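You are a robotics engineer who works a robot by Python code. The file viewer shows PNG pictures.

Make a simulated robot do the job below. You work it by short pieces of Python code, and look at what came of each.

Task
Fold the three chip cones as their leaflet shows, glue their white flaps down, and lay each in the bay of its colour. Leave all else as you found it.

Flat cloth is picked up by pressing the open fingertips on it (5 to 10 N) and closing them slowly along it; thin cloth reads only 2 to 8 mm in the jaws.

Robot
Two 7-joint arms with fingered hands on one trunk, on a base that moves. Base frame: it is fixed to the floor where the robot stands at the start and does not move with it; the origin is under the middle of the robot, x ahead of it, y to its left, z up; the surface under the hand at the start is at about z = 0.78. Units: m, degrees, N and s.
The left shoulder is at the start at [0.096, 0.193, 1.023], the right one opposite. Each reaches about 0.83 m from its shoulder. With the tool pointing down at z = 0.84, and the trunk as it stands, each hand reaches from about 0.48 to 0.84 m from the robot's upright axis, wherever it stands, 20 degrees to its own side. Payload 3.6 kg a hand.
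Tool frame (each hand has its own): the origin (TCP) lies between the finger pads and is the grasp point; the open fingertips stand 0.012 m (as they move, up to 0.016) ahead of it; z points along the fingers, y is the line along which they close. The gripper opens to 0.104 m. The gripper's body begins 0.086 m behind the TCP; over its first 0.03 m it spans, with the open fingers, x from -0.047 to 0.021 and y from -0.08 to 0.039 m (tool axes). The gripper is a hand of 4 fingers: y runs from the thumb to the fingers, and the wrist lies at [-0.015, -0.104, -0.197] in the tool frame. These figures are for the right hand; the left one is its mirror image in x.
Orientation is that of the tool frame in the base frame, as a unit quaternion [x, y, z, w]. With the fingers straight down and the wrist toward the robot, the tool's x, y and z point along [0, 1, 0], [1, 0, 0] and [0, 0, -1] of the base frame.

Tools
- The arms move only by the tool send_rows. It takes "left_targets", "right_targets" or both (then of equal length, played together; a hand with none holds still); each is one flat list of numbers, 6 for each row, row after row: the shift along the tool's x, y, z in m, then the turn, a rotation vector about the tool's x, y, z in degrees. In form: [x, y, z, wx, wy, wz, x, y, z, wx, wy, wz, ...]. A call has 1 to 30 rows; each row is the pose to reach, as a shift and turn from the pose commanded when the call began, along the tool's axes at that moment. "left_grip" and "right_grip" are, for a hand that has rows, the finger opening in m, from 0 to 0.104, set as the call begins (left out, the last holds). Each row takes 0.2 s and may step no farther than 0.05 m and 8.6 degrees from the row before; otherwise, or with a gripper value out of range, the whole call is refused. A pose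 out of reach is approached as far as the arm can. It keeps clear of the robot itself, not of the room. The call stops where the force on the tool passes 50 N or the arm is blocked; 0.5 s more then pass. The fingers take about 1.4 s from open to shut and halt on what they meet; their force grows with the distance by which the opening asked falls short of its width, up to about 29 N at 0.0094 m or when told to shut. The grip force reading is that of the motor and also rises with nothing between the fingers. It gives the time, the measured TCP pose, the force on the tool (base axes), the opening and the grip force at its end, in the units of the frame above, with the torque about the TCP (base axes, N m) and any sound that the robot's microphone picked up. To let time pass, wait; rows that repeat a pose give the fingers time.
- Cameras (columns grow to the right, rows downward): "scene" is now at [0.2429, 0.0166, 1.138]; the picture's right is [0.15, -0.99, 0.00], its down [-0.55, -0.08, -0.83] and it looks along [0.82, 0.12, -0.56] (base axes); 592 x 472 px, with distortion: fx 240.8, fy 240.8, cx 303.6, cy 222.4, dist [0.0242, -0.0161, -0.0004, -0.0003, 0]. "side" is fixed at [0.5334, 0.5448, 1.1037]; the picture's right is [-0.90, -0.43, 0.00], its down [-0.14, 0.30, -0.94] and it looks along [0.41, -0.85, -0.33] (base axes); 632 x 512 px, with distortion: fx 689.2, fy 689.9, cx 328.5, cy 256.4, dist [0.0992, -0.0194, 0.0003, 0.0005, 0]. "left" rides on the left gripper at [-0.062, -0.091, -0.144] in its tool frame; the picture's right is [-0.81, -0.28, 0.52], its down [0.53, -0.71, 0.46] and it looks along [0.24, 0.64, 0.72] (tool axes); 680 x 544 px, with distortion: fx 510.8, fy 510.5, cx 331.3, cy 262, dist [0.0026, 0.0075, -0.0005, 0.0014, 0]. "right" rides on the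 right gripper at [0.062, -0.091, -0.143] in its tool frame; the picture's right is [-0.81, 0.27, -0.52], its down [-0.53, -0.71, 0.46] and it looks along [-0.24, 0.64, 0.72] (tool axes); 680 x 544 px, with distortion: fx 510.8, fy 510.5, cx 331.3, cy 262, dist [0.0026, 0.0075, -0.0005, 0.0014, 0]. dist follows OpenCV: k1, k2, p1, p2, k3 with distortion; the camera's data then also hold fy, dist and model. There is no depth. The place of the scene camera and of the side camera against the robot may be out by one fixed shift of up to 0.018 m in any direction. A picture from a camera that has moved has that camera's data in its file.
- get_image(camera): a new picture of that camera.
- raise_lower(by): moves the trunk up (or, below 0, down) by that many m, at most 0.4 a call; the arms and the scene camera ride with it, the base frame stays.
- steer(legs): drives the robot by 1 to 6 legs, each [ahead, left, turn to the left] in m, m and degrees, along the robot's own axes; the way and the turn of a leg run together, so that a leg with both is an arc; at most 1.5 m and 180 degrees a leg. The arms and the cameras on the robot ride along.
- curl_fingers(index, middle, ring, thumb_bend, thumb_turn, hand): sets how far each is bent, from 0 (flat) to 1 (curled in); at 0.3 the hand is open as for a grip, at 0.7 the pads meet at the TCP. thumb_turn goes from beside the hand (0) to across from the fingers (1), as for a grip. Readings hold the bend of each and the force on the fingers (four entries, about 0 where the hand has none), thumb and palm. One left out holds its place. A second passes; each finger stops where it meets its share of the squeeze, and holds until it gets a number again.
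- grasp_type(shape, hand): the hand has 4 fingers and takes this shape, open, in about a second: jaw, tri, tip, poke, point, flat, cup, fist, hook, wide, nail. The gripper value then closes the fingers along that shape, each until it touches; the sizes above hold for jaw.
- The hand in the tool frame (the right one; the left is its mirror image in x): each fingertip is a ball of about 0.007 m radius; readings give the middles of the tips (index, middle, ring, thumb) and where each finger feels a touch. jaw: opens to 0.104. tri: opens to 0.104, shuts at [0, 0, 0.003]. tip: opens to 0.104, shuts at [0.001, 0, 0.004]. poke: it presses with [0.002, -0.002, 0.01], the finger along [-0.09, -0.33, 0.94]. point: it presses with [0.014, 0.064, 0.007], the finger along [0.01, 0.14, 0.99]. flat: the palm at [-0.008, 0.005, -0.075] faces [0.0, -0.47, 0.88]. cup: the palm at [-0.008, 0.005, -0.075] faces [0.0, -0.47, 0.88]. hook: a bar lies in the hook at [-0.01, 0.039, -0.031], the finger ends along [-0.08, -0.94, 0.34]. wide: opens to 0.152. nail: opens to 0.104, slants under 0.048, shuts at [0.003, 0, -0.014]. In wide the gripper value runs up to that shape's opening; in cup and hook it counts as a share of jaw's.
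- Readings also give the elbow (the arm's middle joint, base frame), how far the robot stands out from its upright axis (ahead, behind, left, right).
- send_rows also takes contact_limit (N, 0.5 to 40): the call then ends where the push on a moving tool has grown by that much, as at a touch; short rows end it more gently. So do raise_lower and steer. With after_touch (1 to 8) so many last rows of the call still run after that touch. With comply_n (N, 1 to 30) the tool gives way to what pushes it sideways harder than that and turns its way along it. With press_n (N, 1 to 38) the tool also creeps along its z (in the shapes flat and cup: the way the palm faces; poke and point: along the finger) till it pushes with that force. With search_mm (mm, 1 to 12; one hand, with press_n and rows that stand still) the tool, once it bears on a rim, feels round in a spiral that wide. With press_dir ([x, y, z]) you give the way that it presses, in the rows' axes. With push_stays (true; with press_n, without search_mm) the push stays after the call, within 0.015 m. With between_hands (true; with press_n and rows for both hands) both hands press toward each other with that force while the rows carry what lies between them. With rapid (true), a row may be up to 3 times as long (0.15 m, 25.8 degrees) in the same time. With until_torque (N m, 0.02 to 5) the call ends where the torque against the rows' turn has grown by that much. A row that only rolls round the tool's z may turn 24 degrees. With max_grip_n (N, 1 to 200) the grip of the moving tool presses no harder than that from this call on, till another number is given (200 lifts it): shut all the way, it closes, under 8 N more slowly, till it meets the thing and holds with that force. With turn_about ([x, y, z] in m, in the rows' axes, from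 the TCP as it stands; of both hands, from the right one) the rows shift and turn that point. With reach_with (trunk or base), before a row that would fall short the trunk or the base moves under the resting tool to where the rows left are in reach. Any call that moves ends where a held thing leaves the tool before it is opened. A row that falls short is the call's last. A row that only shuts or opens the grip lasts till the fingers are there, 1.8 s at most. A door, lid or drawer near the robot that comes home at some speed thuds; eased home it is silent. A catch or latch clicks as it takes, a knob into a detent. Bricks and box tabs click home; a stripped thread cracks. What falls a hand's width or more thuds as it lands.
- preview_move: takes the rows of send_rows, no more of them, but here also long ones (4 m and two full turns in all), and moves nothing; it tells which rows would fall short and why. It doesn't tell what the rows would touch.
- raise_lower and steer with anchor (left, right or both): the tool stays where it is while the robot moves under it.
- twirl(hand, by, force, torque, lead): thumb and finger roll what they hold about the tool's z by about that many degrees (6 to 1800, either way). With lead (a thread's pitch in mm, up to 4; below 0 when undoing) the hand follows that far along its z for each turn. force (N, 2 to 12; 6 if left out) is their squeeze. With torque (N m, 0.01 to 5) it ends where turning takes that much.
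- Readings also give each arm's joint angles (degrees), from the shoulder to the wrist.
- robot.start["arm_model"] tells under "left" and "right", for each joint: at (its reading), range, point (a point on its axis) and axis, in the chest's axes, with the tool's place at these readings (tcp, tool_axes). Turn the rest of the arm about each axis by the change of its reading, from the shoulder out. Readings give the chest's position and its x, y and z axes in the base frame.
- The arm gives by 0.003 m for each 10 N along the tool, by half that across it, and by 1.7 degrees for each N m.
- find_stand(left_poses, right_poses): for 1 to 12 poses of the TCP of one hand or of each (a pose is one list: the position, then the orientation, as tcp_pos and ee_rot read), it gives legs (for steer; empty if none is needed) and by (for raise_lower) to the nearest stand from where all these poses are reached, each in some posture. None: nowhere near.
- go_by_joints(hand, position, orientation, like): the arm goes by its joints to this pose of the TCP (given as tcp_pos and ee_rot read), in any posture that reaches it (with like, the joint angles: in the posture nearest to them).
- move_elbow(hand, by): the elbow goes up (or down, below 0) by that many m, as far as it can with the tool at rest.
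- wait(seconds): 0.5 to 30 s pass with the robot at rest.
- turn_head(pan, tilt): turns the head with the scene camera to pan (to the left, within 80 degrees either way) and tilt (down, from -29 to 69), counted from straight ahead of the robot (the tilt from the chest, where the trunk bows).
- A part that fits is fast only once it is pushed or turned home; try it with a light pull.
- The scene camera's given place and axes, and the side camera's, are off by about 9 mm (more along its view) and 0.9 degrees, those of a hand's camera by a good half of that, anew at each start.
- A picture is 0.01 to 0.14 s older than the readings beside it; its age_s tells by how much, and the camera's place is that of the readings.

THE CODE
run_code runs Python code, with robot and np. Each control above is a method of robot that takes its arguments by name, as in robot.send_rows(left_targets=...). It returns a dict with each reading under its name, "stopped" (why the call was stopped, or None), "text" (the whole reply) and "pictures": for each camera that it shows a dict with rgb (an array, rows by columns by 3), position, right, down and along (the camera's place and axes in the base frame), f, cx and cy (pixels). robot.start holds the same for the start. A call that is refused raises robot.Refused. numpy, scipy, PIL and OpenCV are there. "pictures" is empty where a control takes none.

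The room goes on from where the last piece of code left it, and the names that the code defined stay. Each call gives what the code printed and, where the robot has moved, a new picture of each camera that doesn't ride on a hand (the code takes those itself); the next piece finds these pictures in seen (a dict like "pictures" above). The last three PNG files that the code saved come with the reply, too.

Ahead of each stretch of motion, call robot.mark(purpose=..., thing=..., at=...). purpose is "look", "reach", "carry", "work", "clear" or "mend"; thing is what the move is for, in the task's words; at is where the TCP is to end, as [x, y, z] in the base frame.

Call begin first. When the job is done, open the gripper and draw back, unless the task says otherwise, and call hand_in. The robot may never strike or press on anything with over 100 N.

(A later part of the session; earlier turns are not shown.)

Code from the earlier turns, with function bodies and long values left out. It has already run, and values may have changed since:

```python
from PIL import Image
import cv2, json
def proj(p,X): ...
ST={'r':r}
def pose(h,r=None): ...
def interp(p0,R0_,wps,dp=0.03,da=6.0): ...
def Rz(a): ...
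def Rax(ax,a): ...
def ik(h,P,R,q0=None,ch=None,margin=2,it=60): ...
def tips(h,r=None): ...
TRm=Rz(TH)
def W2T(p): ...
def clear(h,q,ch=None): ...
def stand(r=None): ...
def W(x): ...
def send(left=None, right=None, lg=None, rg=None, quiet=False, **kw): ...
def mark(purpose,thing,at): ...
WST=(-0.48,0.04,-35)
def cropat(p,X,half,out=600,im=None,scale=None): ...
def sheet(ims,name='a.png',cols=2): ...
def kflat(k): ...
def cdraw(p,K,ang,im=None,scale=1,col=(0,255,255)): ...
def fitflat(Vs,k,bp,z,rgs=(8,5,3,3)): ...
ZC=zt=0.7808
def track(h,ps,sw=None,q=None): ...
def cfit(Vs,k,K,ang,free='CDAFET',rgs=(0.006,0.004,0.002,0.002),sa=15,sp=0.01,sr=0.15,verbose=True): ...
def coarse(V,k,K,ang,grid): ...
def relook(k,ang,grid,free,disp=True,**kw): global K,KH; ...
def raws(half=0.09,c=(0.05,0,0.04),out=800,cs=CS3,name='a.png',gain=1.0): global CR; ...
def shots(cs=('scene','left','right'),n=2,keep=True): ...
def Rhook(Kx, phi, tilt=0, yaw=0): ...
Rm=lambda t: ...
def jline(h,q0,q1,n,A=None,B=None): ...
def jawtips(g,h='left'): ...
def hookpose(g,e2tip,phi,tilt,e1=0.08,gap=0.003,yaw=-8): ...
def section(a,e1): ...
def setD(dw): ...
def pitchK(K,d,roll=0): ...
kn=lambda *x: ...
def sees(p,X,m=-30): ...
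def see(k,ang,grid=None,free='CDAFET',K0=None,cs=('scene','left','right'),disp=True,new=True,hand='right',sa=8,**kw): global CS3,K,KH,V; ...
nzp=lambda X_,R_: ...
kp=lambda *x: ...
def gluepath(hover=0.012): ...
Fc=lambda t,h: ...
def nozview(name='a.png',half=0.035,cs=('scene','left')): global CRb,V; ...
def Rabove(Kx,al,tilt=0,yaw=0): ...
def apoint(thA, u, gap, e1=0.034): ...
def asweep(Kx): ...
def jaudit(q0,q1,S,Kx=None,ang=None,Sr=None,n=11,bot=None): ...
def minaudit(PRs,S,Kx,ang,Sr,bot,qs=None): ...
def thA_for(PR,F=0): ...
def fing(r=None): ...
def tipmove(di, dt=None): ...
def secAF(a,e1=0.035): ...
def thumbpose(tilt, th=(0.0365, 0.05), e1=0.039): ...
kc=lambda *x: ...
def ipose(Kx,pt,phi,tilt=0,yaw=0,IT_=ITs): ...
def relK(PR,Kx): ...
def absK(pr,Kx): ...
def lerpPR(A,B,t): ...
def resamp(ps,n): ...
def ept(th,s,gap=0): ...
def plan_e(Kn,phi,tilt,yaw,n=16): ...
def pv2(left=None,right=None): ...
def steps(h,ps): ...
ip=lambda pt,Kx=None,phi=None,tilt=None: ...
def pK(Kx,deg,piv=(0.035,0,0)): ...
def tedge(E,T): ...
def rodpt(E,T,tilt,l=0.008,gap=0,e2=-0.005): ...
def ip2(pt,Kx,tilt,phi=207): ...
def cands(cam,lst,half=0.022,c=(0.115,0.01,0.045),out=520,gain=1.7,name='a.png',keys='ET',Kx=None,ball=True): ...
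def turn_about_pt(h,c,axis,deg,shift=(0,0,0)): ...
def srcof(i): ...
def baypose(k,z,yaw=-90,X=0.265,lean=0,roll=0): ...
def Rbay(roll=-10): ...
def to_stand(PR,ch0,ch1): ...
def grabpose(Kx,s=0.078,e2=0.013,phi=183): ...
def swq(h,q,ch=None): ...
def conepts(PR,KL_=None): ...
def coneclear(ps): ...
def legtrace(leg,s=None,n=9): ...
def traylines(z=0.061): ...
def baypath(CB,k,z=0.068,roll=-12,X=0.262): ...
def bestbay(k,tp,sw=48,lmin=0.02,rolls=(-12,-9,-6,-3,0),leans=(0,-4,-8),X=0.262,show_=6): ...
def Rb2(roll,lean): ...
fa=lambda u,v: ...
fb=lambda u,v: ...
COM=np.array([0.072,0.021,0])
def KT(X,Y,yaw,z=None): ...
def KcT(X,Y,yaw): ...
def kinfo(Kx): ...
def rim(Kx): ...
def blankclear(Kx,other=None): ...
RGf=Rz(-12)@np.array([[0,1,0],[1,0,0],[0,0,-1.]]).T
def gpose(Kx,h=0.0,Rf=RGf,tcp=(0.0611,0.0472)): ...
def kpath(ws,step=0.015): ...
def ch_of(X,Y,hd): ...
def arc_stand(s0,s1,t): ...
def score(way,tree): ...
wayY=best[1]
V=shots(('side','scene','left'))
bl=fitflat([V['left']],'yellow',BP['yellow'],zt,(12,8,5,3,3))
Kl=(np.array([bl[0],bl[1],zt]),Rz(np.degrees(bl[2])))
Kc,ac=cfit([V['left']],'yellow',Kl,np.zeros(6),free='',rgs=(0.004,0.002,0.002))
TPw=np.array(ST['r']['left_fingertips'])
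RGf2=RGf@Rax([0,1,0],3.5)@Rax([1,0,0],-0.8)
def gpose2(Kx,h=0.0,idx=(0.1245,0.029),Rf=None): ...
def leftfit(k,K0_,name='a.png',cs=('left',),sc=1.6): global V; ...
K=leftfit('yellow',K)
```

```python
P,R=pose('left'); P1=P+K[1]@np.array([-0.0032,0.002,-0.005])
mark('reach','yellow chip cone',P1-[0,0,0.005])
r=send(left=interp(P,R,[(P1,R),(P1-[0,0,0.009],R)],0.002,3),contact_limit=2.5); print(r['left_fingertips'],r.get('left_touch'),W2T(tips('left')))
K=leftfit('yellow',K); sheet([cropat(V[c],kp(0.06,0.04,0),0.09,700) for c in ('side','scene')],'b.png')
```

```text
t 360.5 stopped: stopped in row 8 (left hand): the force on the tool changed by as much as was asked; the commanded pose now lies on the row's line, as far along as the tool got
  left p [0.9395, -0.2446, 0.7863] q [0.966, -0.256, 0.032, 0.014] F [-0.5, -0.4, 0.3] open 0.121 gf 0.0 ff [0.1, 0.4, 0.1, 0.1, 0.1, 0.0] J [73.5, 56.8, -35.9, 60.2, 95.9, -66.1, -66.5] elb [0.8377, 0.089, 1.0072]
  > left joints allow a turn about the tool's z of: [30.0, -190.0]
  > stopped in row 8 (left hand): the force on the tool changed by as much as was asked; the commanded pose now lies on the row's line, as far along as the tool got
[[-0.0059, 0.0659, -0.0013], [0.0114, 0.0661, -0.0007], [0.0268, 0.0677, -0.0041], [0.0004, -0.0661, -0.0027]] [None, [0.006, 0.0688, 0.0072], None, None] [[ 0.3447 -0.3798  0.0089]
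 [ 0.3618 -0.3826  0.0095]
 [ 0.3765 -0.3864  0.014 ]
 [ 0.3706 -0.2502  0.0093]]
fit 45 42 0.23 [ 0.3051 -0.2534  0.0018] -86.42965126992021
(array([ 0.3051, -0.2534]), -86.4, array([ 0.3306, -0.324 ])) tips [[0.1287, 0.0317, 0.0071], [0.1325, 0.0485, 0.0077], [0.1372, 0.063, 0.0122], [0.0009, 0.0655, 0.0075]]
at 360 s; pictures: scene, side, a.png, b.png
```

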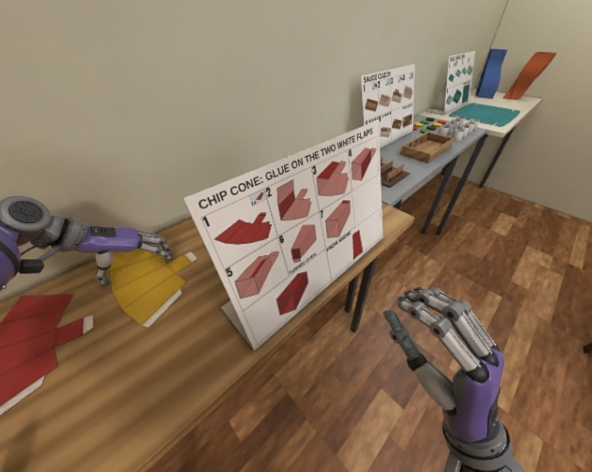

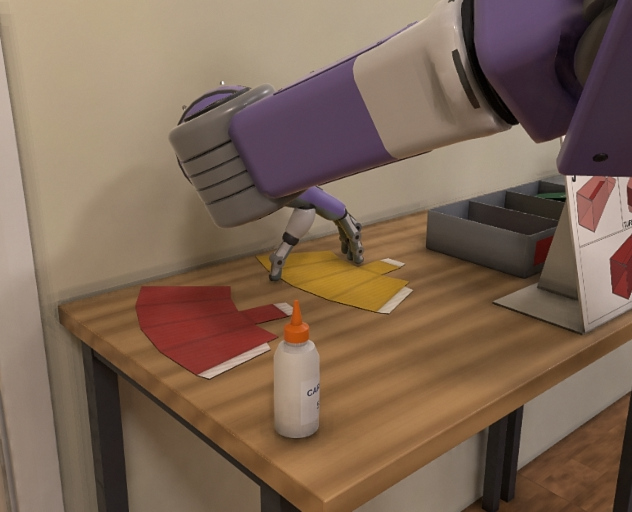

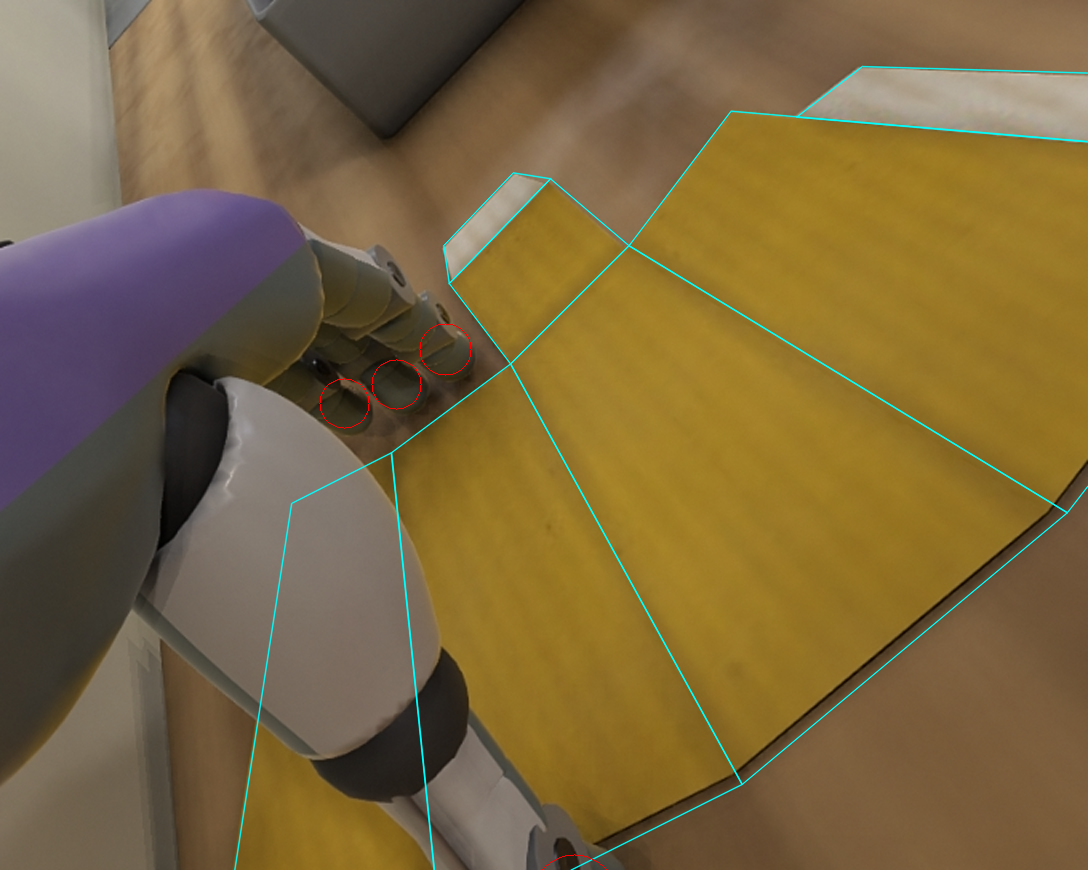

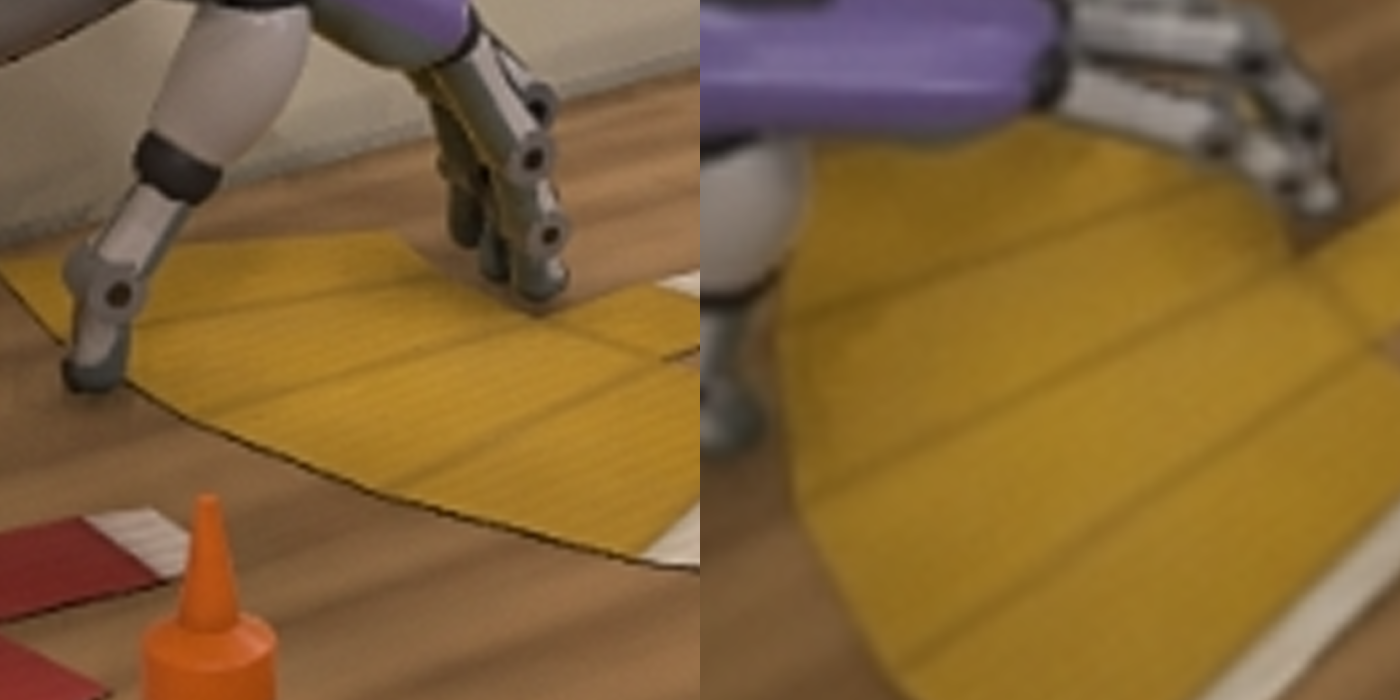

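```python
P,R=pose('left'); P1=P+K[1]@np.array([-0.001,-0.003,0])
mark('reach','yellow chip cone',P1)
r=send(left=interp(P,R,[(P1,R,3)],0.002,3)+[(P1,R)]*2,lg=0.110,press_n=2.5,max_grip_n=8); print(r['left_fingertips'],r.get('left_touch'),W2T(tips('left')))
K=leftfit('yellow',K); sheet([cropat(V[c],kp(0.06,0.04,0),0.09,700) for c in ('side','scene')],'b.png')
```

```text
t 362.0 stopped: None
  left p [0.9383, -0.2422, 0.7891] q [0.966, -0.255, 0.034, 0.016] F [1.3, 0.4, 2.9] open 0.1101 gf 1.5 ff [1.1, 1.3, 0.0, 0.0, 0.9, 0.1] J [72.8, 57.6, -35.6, 61.8, 96.0, -65.8, -65.6] elb [0.8378, 0.0941, 1.0088]
  > left joints allow a turn about the tool's z of: [30.0, -200.0]
[[-0.006, 0.0598, 0.0019], [0.012, 0.0602, 0.0016], [0.0275, 0.0617, -0.0018], [0.001, -0.0589, 0.0006]] [[-0.006, 0.0577, 0.0081], [0.0072, 0.0634, 0.0102], None, [-0.0004, -0.0555, 0.0077]] [[ 0.3439 -0.3721  0.0086]
 [ 0.3615 -0.3751  0.0102]
 [ 0.3764 -0.3788  0.0148]
 [ 0.3682 -0.2557  0.0088]]
fit 49 44 0.38 [ 0.3038 -0.2563  0.0018] -86.33802426715437
(array([ 0.3038, -0.2563]), -86.3, array([ 0.3293, -0.3268])) tips [[0.1181, 0.0326, 0.0068], [0.1223, 0.0501, 0.0084], [0.1269, 0.0646, 0.013], [0.0035, 0.0644, 0.007]]
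at 362 s; pictures: scene, side, a.png, b.png
```

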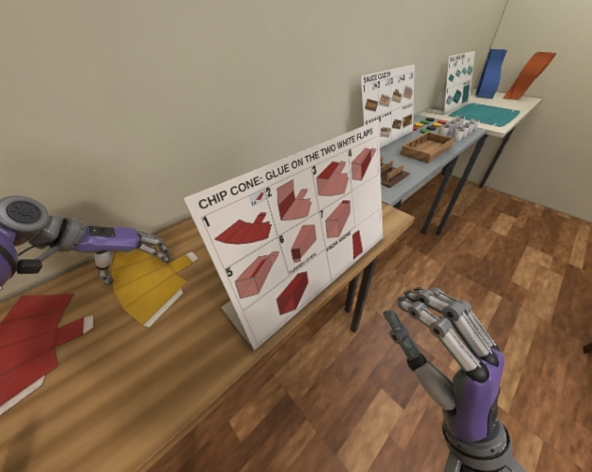

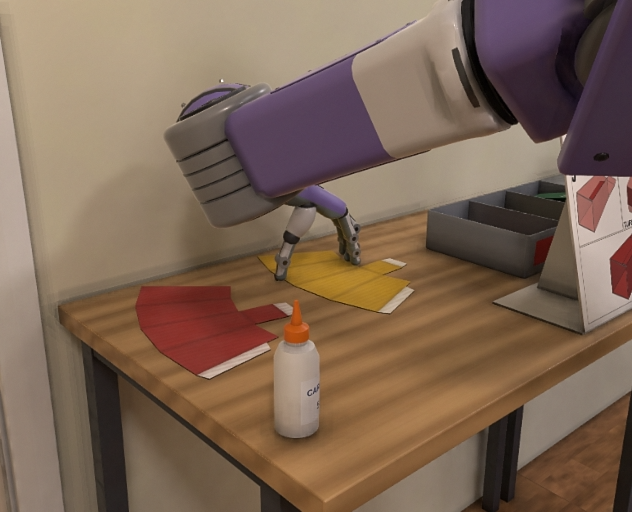

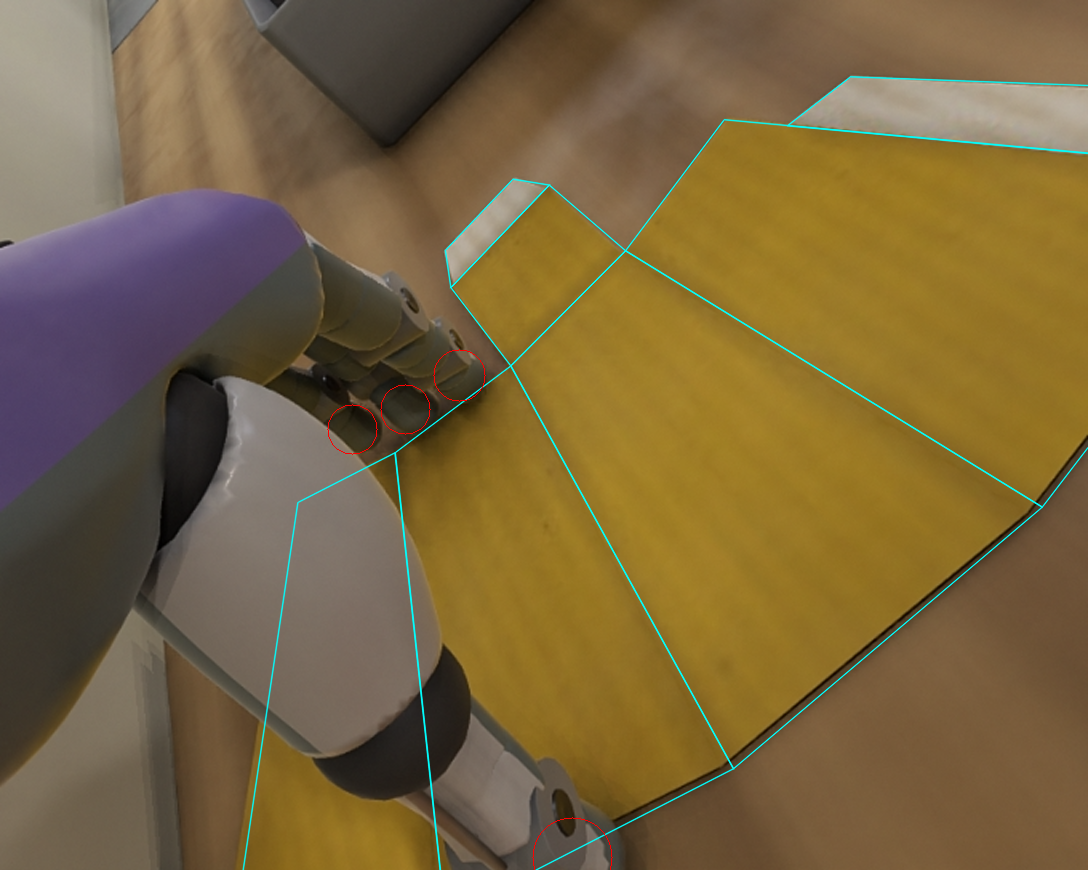

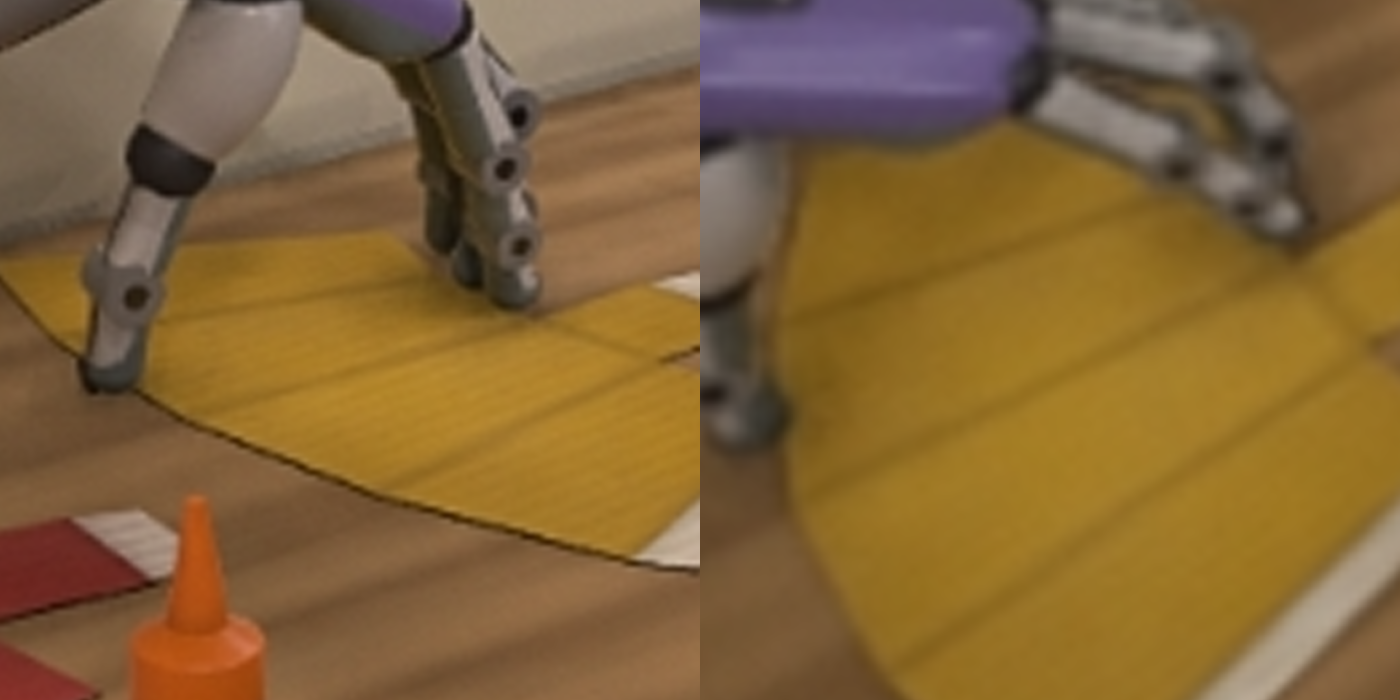

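```python
P,R=pose('left')
mark('reach','yellow chip cone',P)
r=send(left=[(P,R)]*6,lg=0.08,press_n=3,max_grip_n=6); print(r['left_fingertips'],r.get('left_touch'),W2T(tips('left')))
K=leftfit('yellow',K); sheet([cropat(V[c],kp(0.06,0.04,0),0.09,700) for c in ('side','scene')],'b.png')
```

```text
t 363.7 stopped: None
  left p [0.9376, -0.2432, 0.7926] q [0.966, -0.256, 0.033, 0.014] F [1.7, 0.4, 3.9] open 0.0916 gf 6.1 ff [1.1, 0.1, 0.1, 0.0, 3.0, 0.0] J [73.1, 57.8, -35.6, 62.3, 95.8, -66.2, -65.1] elb [0.8397, 0.0938, 1.0102]
  > left joints allow a turn about the tool's z of: [30.0, -200.0]
[[-0.0057, 0.0501, 0.0044], [0.0111, 0.05, 0.0044], [0.0276, 0.0474, 0.0002], [0.0012, -0.0496, 0.004]] [[-0.0082, 0.0524, 0.0108], None, None, [0.0005, -0.0488, 0.0116]] [[ 0.3454 -0.3637  0.0093]
 [ 0.362  -0.3661  0.0105]
 [ 0.3783 -0.3659  0.0158]
 [ 0.3671 -0.2662  0.0092]]
fit 60 43 0.93 [ 0.306  -0.2581  0.0018] -86.4707535263141
(array([ 0.306 , -0.2581]), -86.5, array([ 0.3313, -0.3287])) tips [[0.1079, 0.0328, 0.0075], [0.1113, 0.0493, 0.0087], [0.1121, 0.0656, 0.014], [0.0118, 0.0605, 0.0074]]
at 364 s; pictures: scene, side, a.png, b.png
```

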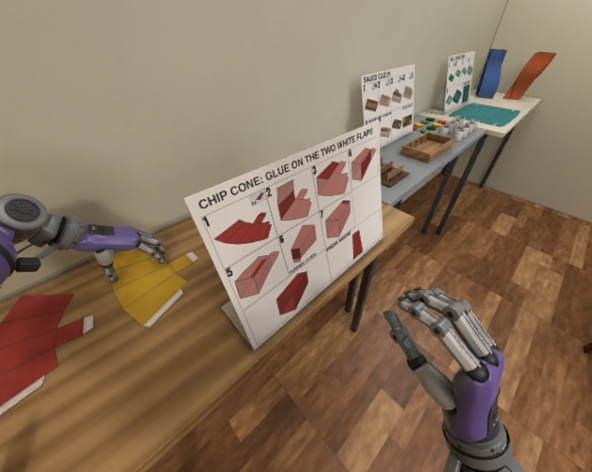

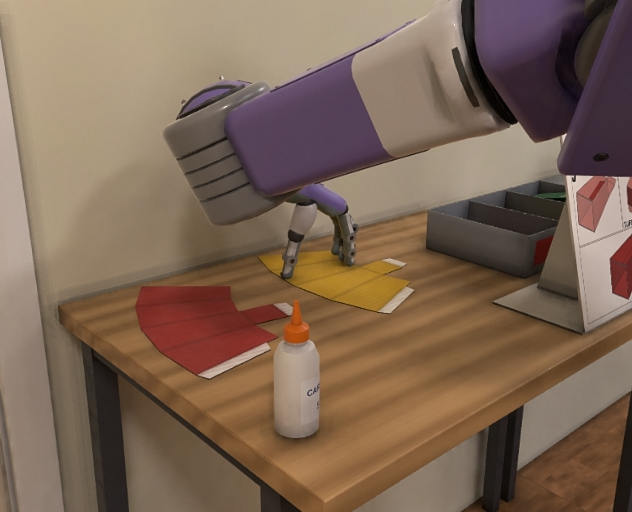

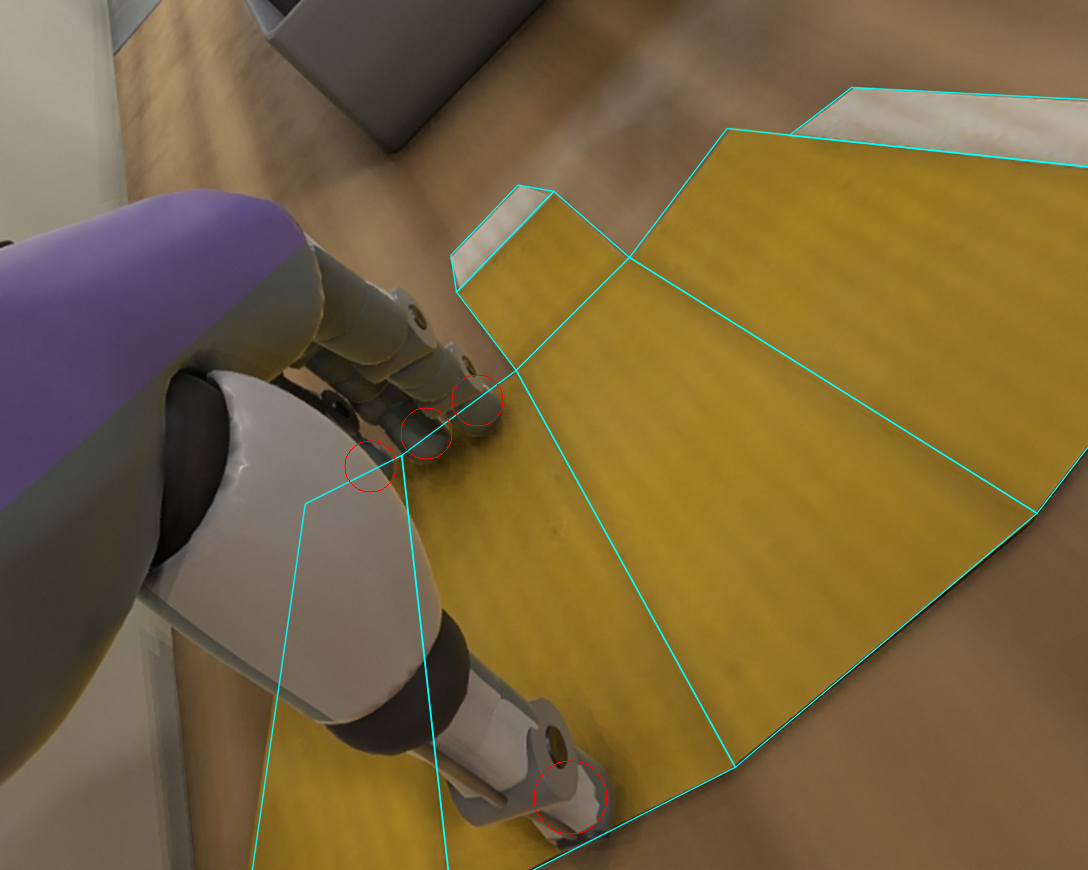

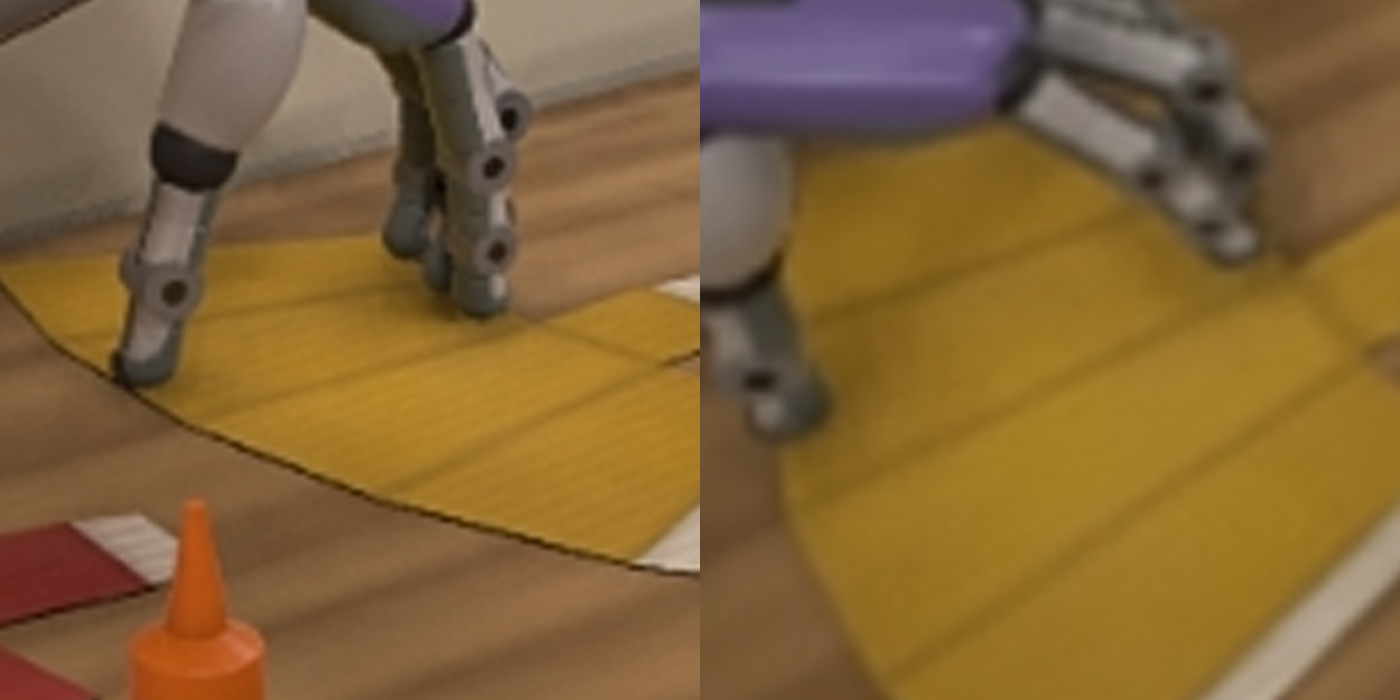

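```python
K=kflat('yellow'); K=(0.5*(K[0]+Kl[0]),K[1]); K=KT(0.3058,-0.2570,-86.4)
TPo=np.array([[-0.006,0.0680,-0.0025],[0.011,0.068,-0.0015],[0.027,0.070,-0.005],[0.0003,-0.068,-0.004]])
def cageR(yaw=16,tilt=10,TP=TPo):
    R0_=Rz(yaw)@np.array([[0,1,0],[1,0,0],[0,0,-1.]]).T@Rax([0,1,0],tilt)
    d=R0_@(TP[3]-TP[0]); return R0_@Rax([1,0,0],-np.degrees(d[2]/0.136)*(-1 if (R0_@Rax([1,0,0],-1)@(TP[3]-TP[0]))[2]>d[2] else 1))
RC=cageR(); print((TPo@RC.T).round(4))
def cpose(Kx,h=0.0,idx=(0.1235,0.0305)):
    R=Kx[1]@RC; return Kx[0]+Kx[1]@np.array([*idx,0.0075+h])-R@TPo[0],R
print(((cpose(K)[0]+TPo@cpose(K)[1].T-K[0])@K[1]).round(4))
Ks=kpath(wayY); q=track('left',interp(*pose('left'),[cpose(K)],0.02,5))[-1][0]; print(q.round())
i0=[i for i,Kx in enumerate(Ks) if kinfo(Kx)[2][0]<0.19][0]; MS=stand(); mc={}
def upm(q,ch=None):
    for k,v in clear('left',q,ch).items(): mc[k]=min(mc.get(k,9),v)
for Kx in Ks[:i0+1]: q,e,a_=ik('left',*cpose(Kx),q); upm(q)
print('mid',kinfo(Ks[i0]),q.round(),swq('left',q),round(e,4))
for t in np.linspace(0,1,9)[1:]: chx=ch_of(*arc_stand(MS,WST,t)); q,e,a_=ik('left',*cpose(Ks[i0]),q,chx); upm(q,chx)
print('W',q.round(),swq('left',q,chx),round(e,4))
for Kx in Ks[i0+1:]: q,e,a_=ik('left',*cpose(Kx),q,chx); upm(q,chx)
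print('end',q.round(),swq('left',q,chx),round(e,4),mc)
```

```text
[[ 0.0671  0.0124  0.0027]
 [ 0.0625  0.0287  0.0047]
 [ 0.0602  0.0438  0.0109]
 [-0.0654 -0.0189  0.0027]]
[[ 0.1235  0.0305  0.0075]
 [ 0.1189  0.0468  0.0095]
 [ 0.1165  0.0619  0.0157]
 [-0.009  -0.0008  0.0075]]
[ 59.  70. -39.  94.  65. -44.  -6.]
mid (array([ 0.1562, -0.2444]), -79.7, array([ 0.1898, -0.3115])) [ 42.  79. -37. 128.  32. -52.  42.] 93 0.0
W [ 93.  11. -50.  45.  42. -52.  -7.] 51 0.0
end [  74.   10.  -55.   92.    1. -107.   66.] 42 0.0 {'table': 0.056, 'wall': 0.131, 'leaf': 0.105, 'tray': 0.157, 'leg': 0.152, 'bottle': 0.006}
at 364 s; pictures: none, as the robot has not moved
```

```python
RC=cageR(15,16); print(((cpose(K)[0]+TPo@cpose(K)[1].T-K[0])@K[1]).round(4))
def simdrag(way,xm=0.19,q=None):
    Ks=kpath(way); mc={}; MS=stand()
    q=track('left',interp(*pose('left'),[cpose(KcT(*way[0]))],0.02,5))[-1][0] if q is None else q; print(q.round())
    def upm(q,ch=None):
        for k,v in clear('left',q,ch).items(): mc[k]=min(mc.get(k,9),v)
    i0=[i for i,Kx in enumerate(Ks) if kinfo(Kx)[2][0]<xm][0]
    for Kx in Ks[:i0+1]: q,e,a_=ik('left',*cpose(Kx),q); upm(q)
    print('mid',kinfo(Ks[i0]),q.round(),swq('left',q),round(e,4))
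    for t in np.linspace(0,1,9)[1:]: chx=ch_of(*arc_stand(MS,WST,t)); q,e,a_=ik('left',*cpose(Ks[i0]),q,chx); upm(q,chx)
    print('W',q.round(),swq('left',q,chx),round(e,4))
    for Kx in Ks[i0+1:]: q,e,a_=ik('left',*cpose(Kx),q,chx); upm(q,chx)
    print('end',q.round(),swq('left',q,chx),round(e,4),mc)
wayY[0]=(*kinfo(K)[2],kinfo(K)[1]); wayY[-1]=(0.020,-0.243,-33); wayY[-2]=(0.055,-0.251,-41)
simdrag(wayY); simdrag(wayY,0.21)
```

```text
[[ 0.1235  0.0305  0.0075]
 [ 0.1192  0.0466  0.0112]
 [ 0.1173  0.061   0.019 ]
 [-0.0096  0.0016  0.0076]]
[ 58.  70. -39.  97.  55. -43.  -1.]
mid (array([ 0.1502, -0.2441]), -78.5, array([ 0.1851, -0.3105])) [ 41.  76. -37. 131.  24. -60.  43.] 90 0.0
W [ 90.  12. -51.  51.  32. -54.  -2.] 48 0.0
end [  74.    8.  -55.   90.   -3. -107.   57.] 42 0.0 {'table': 0.054, 'wall': 0.14, 'leaf': 0.096, 'tray': 0.152, 'leg': 0.146, 'bottle': 0.002}
[ 58.  70. -39.  97.  55. -43.  -1.]
mid (array([ 0.1665, -0.2449]), -81.2, array([ 0.1983, -0.3128])) [ 42.  77. -37. 128.  27. -55.  38.] 90 0.0
W [ 92.  11. -50.  44.  37. -50. -10.] 48 0.0
end [  74.    8.  -55.   90.   -2. -107.   57.] 42 0.0 {'table': 0.054, 'wall': 0.14, 'leaf': 0.096, 'tray': 0.152, 'leg': 0.149, 'bottle': 0.003}
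at 364 s; pictures: none, as the robot has not moved
```

```python
P,R=pose('left'); CP=cpose(K,0.007)
mark('mend','yellow chip cone',cpose(K)[0])
ps=[(P+[0,0,0.004],R),(P+[0,0,0.009],R)]+interp(P+[0,0,0.009],R,[(cpose(K,0.012)[0],CP[1])],0.015,6)+[CP]
r=send(left=ps,lg=0.125,max_grip_n=20); print(r['left_fingertips'])
def leftfit(k,K0_,name='a.png',cs=('left',),sc=1.6,rg=(0.006,0.004,0.002,0.002)):
    global V
    V=shots(('side','scene','left')); Kx,_=cfit([V[c] for c in cs],k,K0_,np.zeros(6),free='',rgs=rg,sr=0.012,sp=0.004)
    print(kinfo(Kx),'Z',W2T(Kx[0]+Kx[1]@COM)[2].round(4),'tips',((tips('left')-Kx[0])@Kx[1]).round(4).tolist())
    im=np.array(cdraw(V['left'],Kx,np.zeros(6),scale=sc))
    for t in tips('left'):
        uv=proj(V['left'],t)[0]*sc; cv2.circle(im,(int(uv[0]),int(uv[1])),int(sc*0.007*V['left']['f']/((t-V['left']['position'])@V['left']['along'])),(255,0,0),1)
    Image.fromarray(im).save(name); o,y,c=kinfo(Kx); return KcT(*c,y)
K=leftfit('yellow',K); sheet([cropat(V[c],kp(0.06,0.02,0),0.09,700) for c in ('side','scene')],'b.png')
```

```text
t 365.7 stopped: None
  left p [0.9114, -0.2304, 0.7903] q [0.99, -0.024, 0.137, 0.014] F [-0.5, -0.6, 0.4] open 0.1241 gf 0.0 ff [0.0, 0.1, 0.0, 0.0, 0.0, 0.0] J [57.2, 70.1, -37.6, 97.7, 56.1, -44.1, -1.7] elb [0.8478, 0.1647, 1.0275]
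  > left joints allow a turn about the tool's z of: [160.0, -230.0]
[[-0.006, 0.0688, -0.0029], [0.0104, 0.0695, -0.002], [0.026, 0.0697, -0.0063], [0.0005, -0.0695, -0.0042]]
fit [99] inl 1.0 ang {'C': 0.0, 'D': 0.0, 'A': 0.0, 'F': 0.0, 'E': 0.0, 'T': 0.0} sd [0.3 0.2 0.2]
(array([ 0.3057, -0.2579]), -86.2, array([ 0.3314, -0.3283])) Z 0.0007 tips [[0.1243, 0.0305, 0.0129], [0.121, 0.0462, 0.0165], [0.1176, 0.0596, 0.0248], [-0.0112, 0.0019, 0.0138]]
at 366 s; pictures: scene, side, a.png, b.png
```

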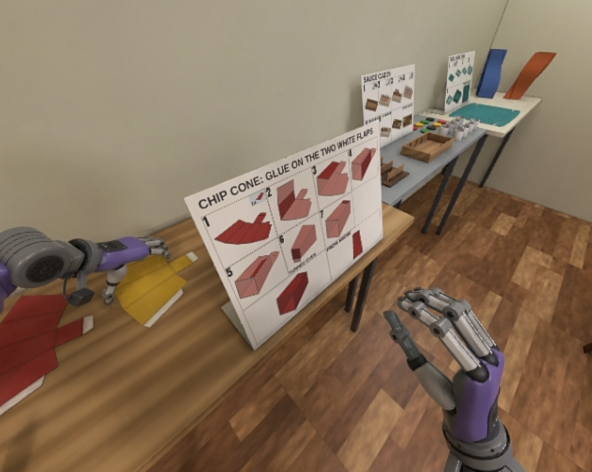

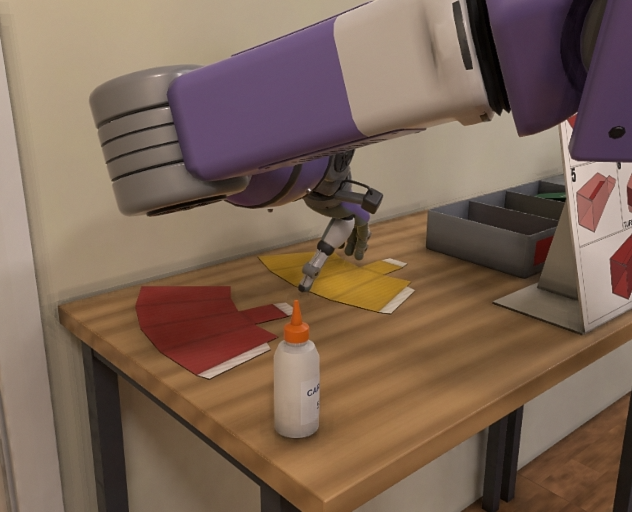

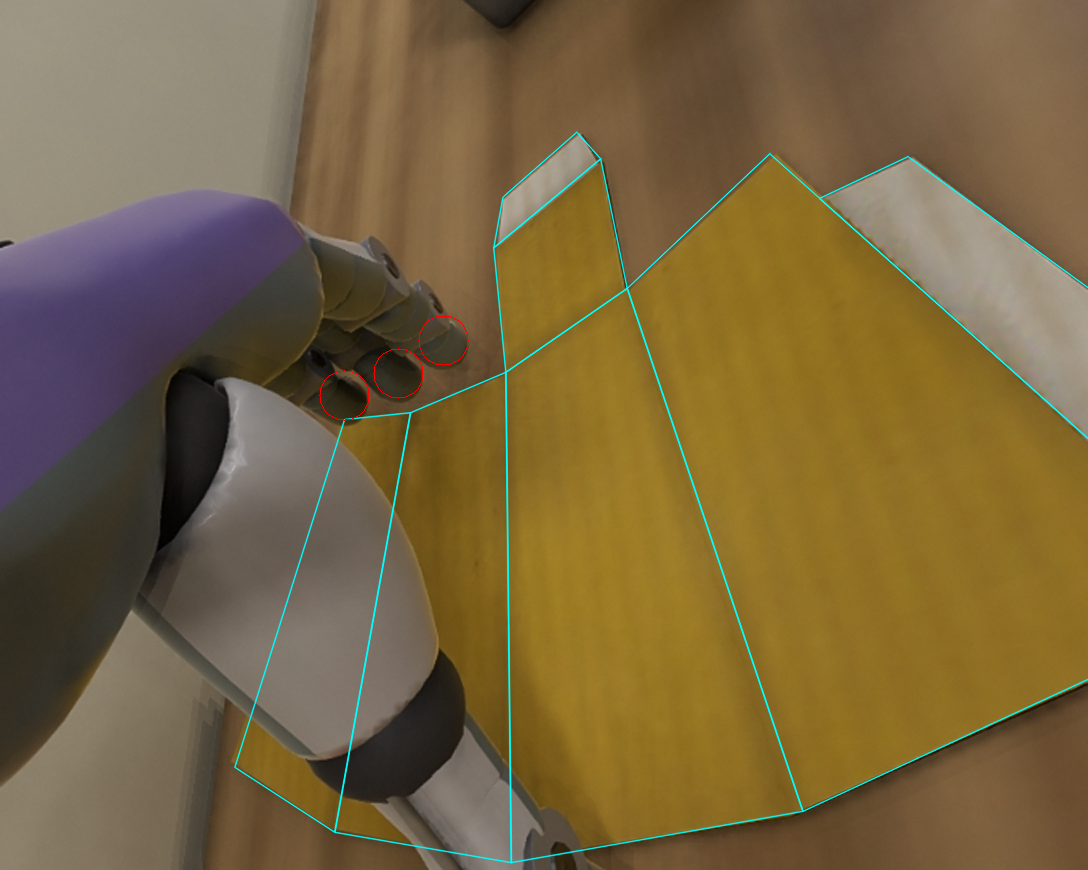

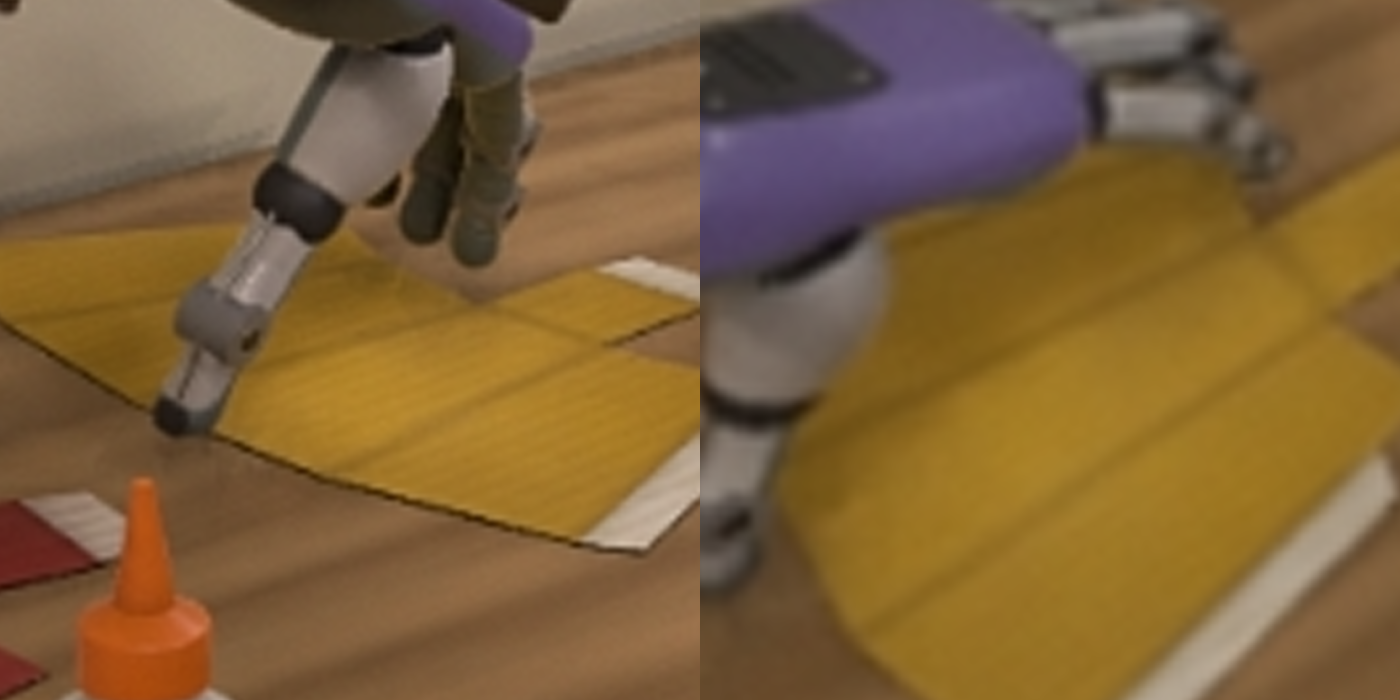

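```python
P,R=pose('left'); P1=P+K[1]@np.array([0.001,-0.001,0])
mark('mend','yellow chip cone',P1-[0,0,0.006])
r=send(left=[(P1-[0,0,0.003],R),(P1-[0,0,0.005],R)]+[(P1-[0,0,0.005],R)]*4,press_n=2.5)
def touches(h='left'):
    r=ST['r']; P,R=pose(h); T=r.get(h+'_touch') or [None]*4
    for i,t in enumerate(T):
        if t is not None:
            d=np.array(t)-np.array(r[h+'_fingertips'][i]); print(' ',i,'F',r[h+'_finger forces'][i if i<3 else 4],'rel tool',d.round(4),'rel K',(K[1].T@R@d).round(4),'at K',((P+R@np.array(t)-K[0])@K[1]).round(4))
touches(); print(((tips('left')-K[0])@K[1]).round(4))
```

```text
t 367.1 stopped: None
  left p [0.9103, -0.2293, 0.7843] q [0.99, -0.025, 0.138, 0.013] F [0.7, 0.2, 2.8] open 0.1246 gf 0.0 ff [0.4, 0.1, 0.2, 0.0, 2.0, 0.0] J [56.9, 69.4, -37.8, 96.9, 55.7, -43.7, -2.0] elb [0.8457, 0.1628, 1.0241]
  > left joints allow a turn about the tool's z of: [160.0, -220.0]
  0 F 0.4 rel tool [-0.0016 -0.0002  0.0053] rel K [-0.0001 -0.0001 -0.0055] at K [0.1235 0.0289 0.0004]
  3 F 2.0 rel tool [-0.0043 -0.0018  0.0064] rel K [-0.001  -0.0027 -0.0074] at K [-0.0139 -0.0008 -0.0004]
[[ 0.1236  0.029   0.0059]
 [ 0.1203  0.0447  0.0096]
 [ 0.1169  0.0581  0.018 ]
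 [-0.0129  0.0019  0.007 ]]
at 367 s; pictures: scene, side
```

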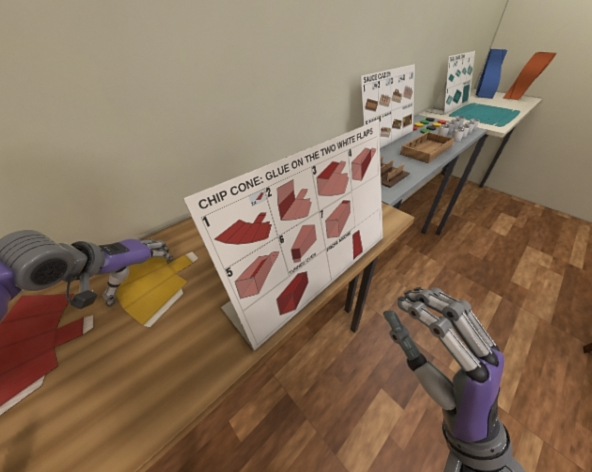

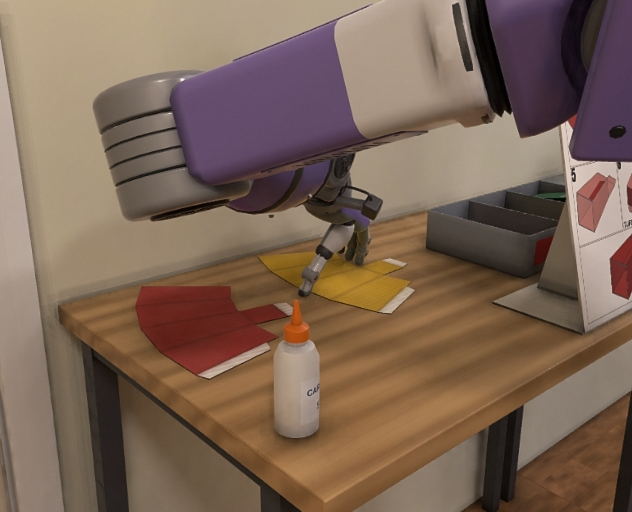

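```python
P,R=pose('left'); Rk=K[1].T@R
TPs=np.array([[-0.006,0.0645,-0.0008],[0.011,0.0645,0.0],[0.027,0.066,-0.004],[0.0003,-0.0645,-0.002]])
RS=Rz(4.5)@Rk@Rax([1,0,0],0.3); print((TPs@RS.T).round(4),(TPs@Rk.T).round(4))
zi=((tips('left')-K[0])@K[1])[0,2]
def spose(Kx,idx=(0.1197,0.0255)): R_=Kx[1]@RS; return Kx[0]+Kx[1]@np.array([*idx,zi])-R_@TPs[0],R_
print(((spose(K)[0]+TPs@spose(K)[1].T-K[0])@K[1]).round(4))
wayY[0]=(*kinfo(K)[2],kinfo(K)[1]); Ks=kpath(wayY,0.011); print(len(Ks))
mark('work','yellow chip cone',spose(Ks[-1])[0])
ps=interp(P,R,[(*spose(K),3)],0.004,2)+[spose(x) for x in Ks[:5]]
r=send(left=ps,lg=0.117,press_n=2.5); Kexp=Ks[4]; print('expected',kinfo(Kexp))
K=leftfit('yellow',Kexp,rg=(0.015,0.01,0.005,0.002,0.002)); touches(); sheet([cropat(V[c],kp(0.06,0.02,0),0.09,700) for c in ('side','scene')],'b.png')
```

```text
[[ 0.063   0.0152  0.    ]
 [ 0.0576  0.0308  0.0039]
 [ 0.0543  0.0448  0.0122]
 [-0.061  -0.0211  0.0011]] [[ 0.064   0.0101  0.0003]
 [ 0.0598  0.0261  0.0042]
 [ 0.0576  0.0403  0.0125]
 [-0.0625 -0.0161  0.0008]]
[[ 0.1197  0.0255  0.0059]
 [ 0.1143  0.0412  0.0098]
 [ 0.111   0.0551  0.0181]
 [-0.0043 -0.0107  0.007 ]]
32
t 369.5 stopped: stopped in row 8 (left hand): the held thing left the tool; the commanded pose is now the measured one
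  left p [0.8603, -0.206, 0.7867] q [0.99, 0.018, 0.138, 0.007] F [-0.9, 0.1, 0.4] open 0.1171 gf 0.1 ff [0.5, 0.0, 0.0, 0.1, 0.1, 0.0] J [49.3, 72.7, -35.3, 111.8, 40.8, -49.1, 20.2] elb [0.8469, 0.1825, 1.0311]
  > left joints allow a turn about the tool's z of: [190.0, -240.0]
  > stopped in row 8 (left hand): the held thing left the tool; the commanded pose is now the measured one
expected (array([ 0.2524, -0.2508]), -86.0, array([ 0.2784, -0.3212]))
fit [80] inl 0.97 ang {'C': 0.0, 'D': 0.0, 'A': 0.0, 'F': 0.0, 'E': 0.0, 'T': 0.0} sd [0.4 0.4 0.2]
(array([ 0.2712, -0.2618]), -89.9, array([ 0.2923, -0.3337])) Z 0.0028 tips [[0.1106, 0.0206, 0.0048], [0.1029, 0.037, 0.0095], [0.0972, 0.0507, 0.0148], [-0.0155, -0.0277, 0.0071]]
  0 F 0.5 rel tool [-0.0011  0.      0.0061] rel K [-0.0001  0.0006 -0.0062] at K [ 0.1104  0.0212 -0.0001]
at 370 s; pictures: scene, side, a.png, b.png
```

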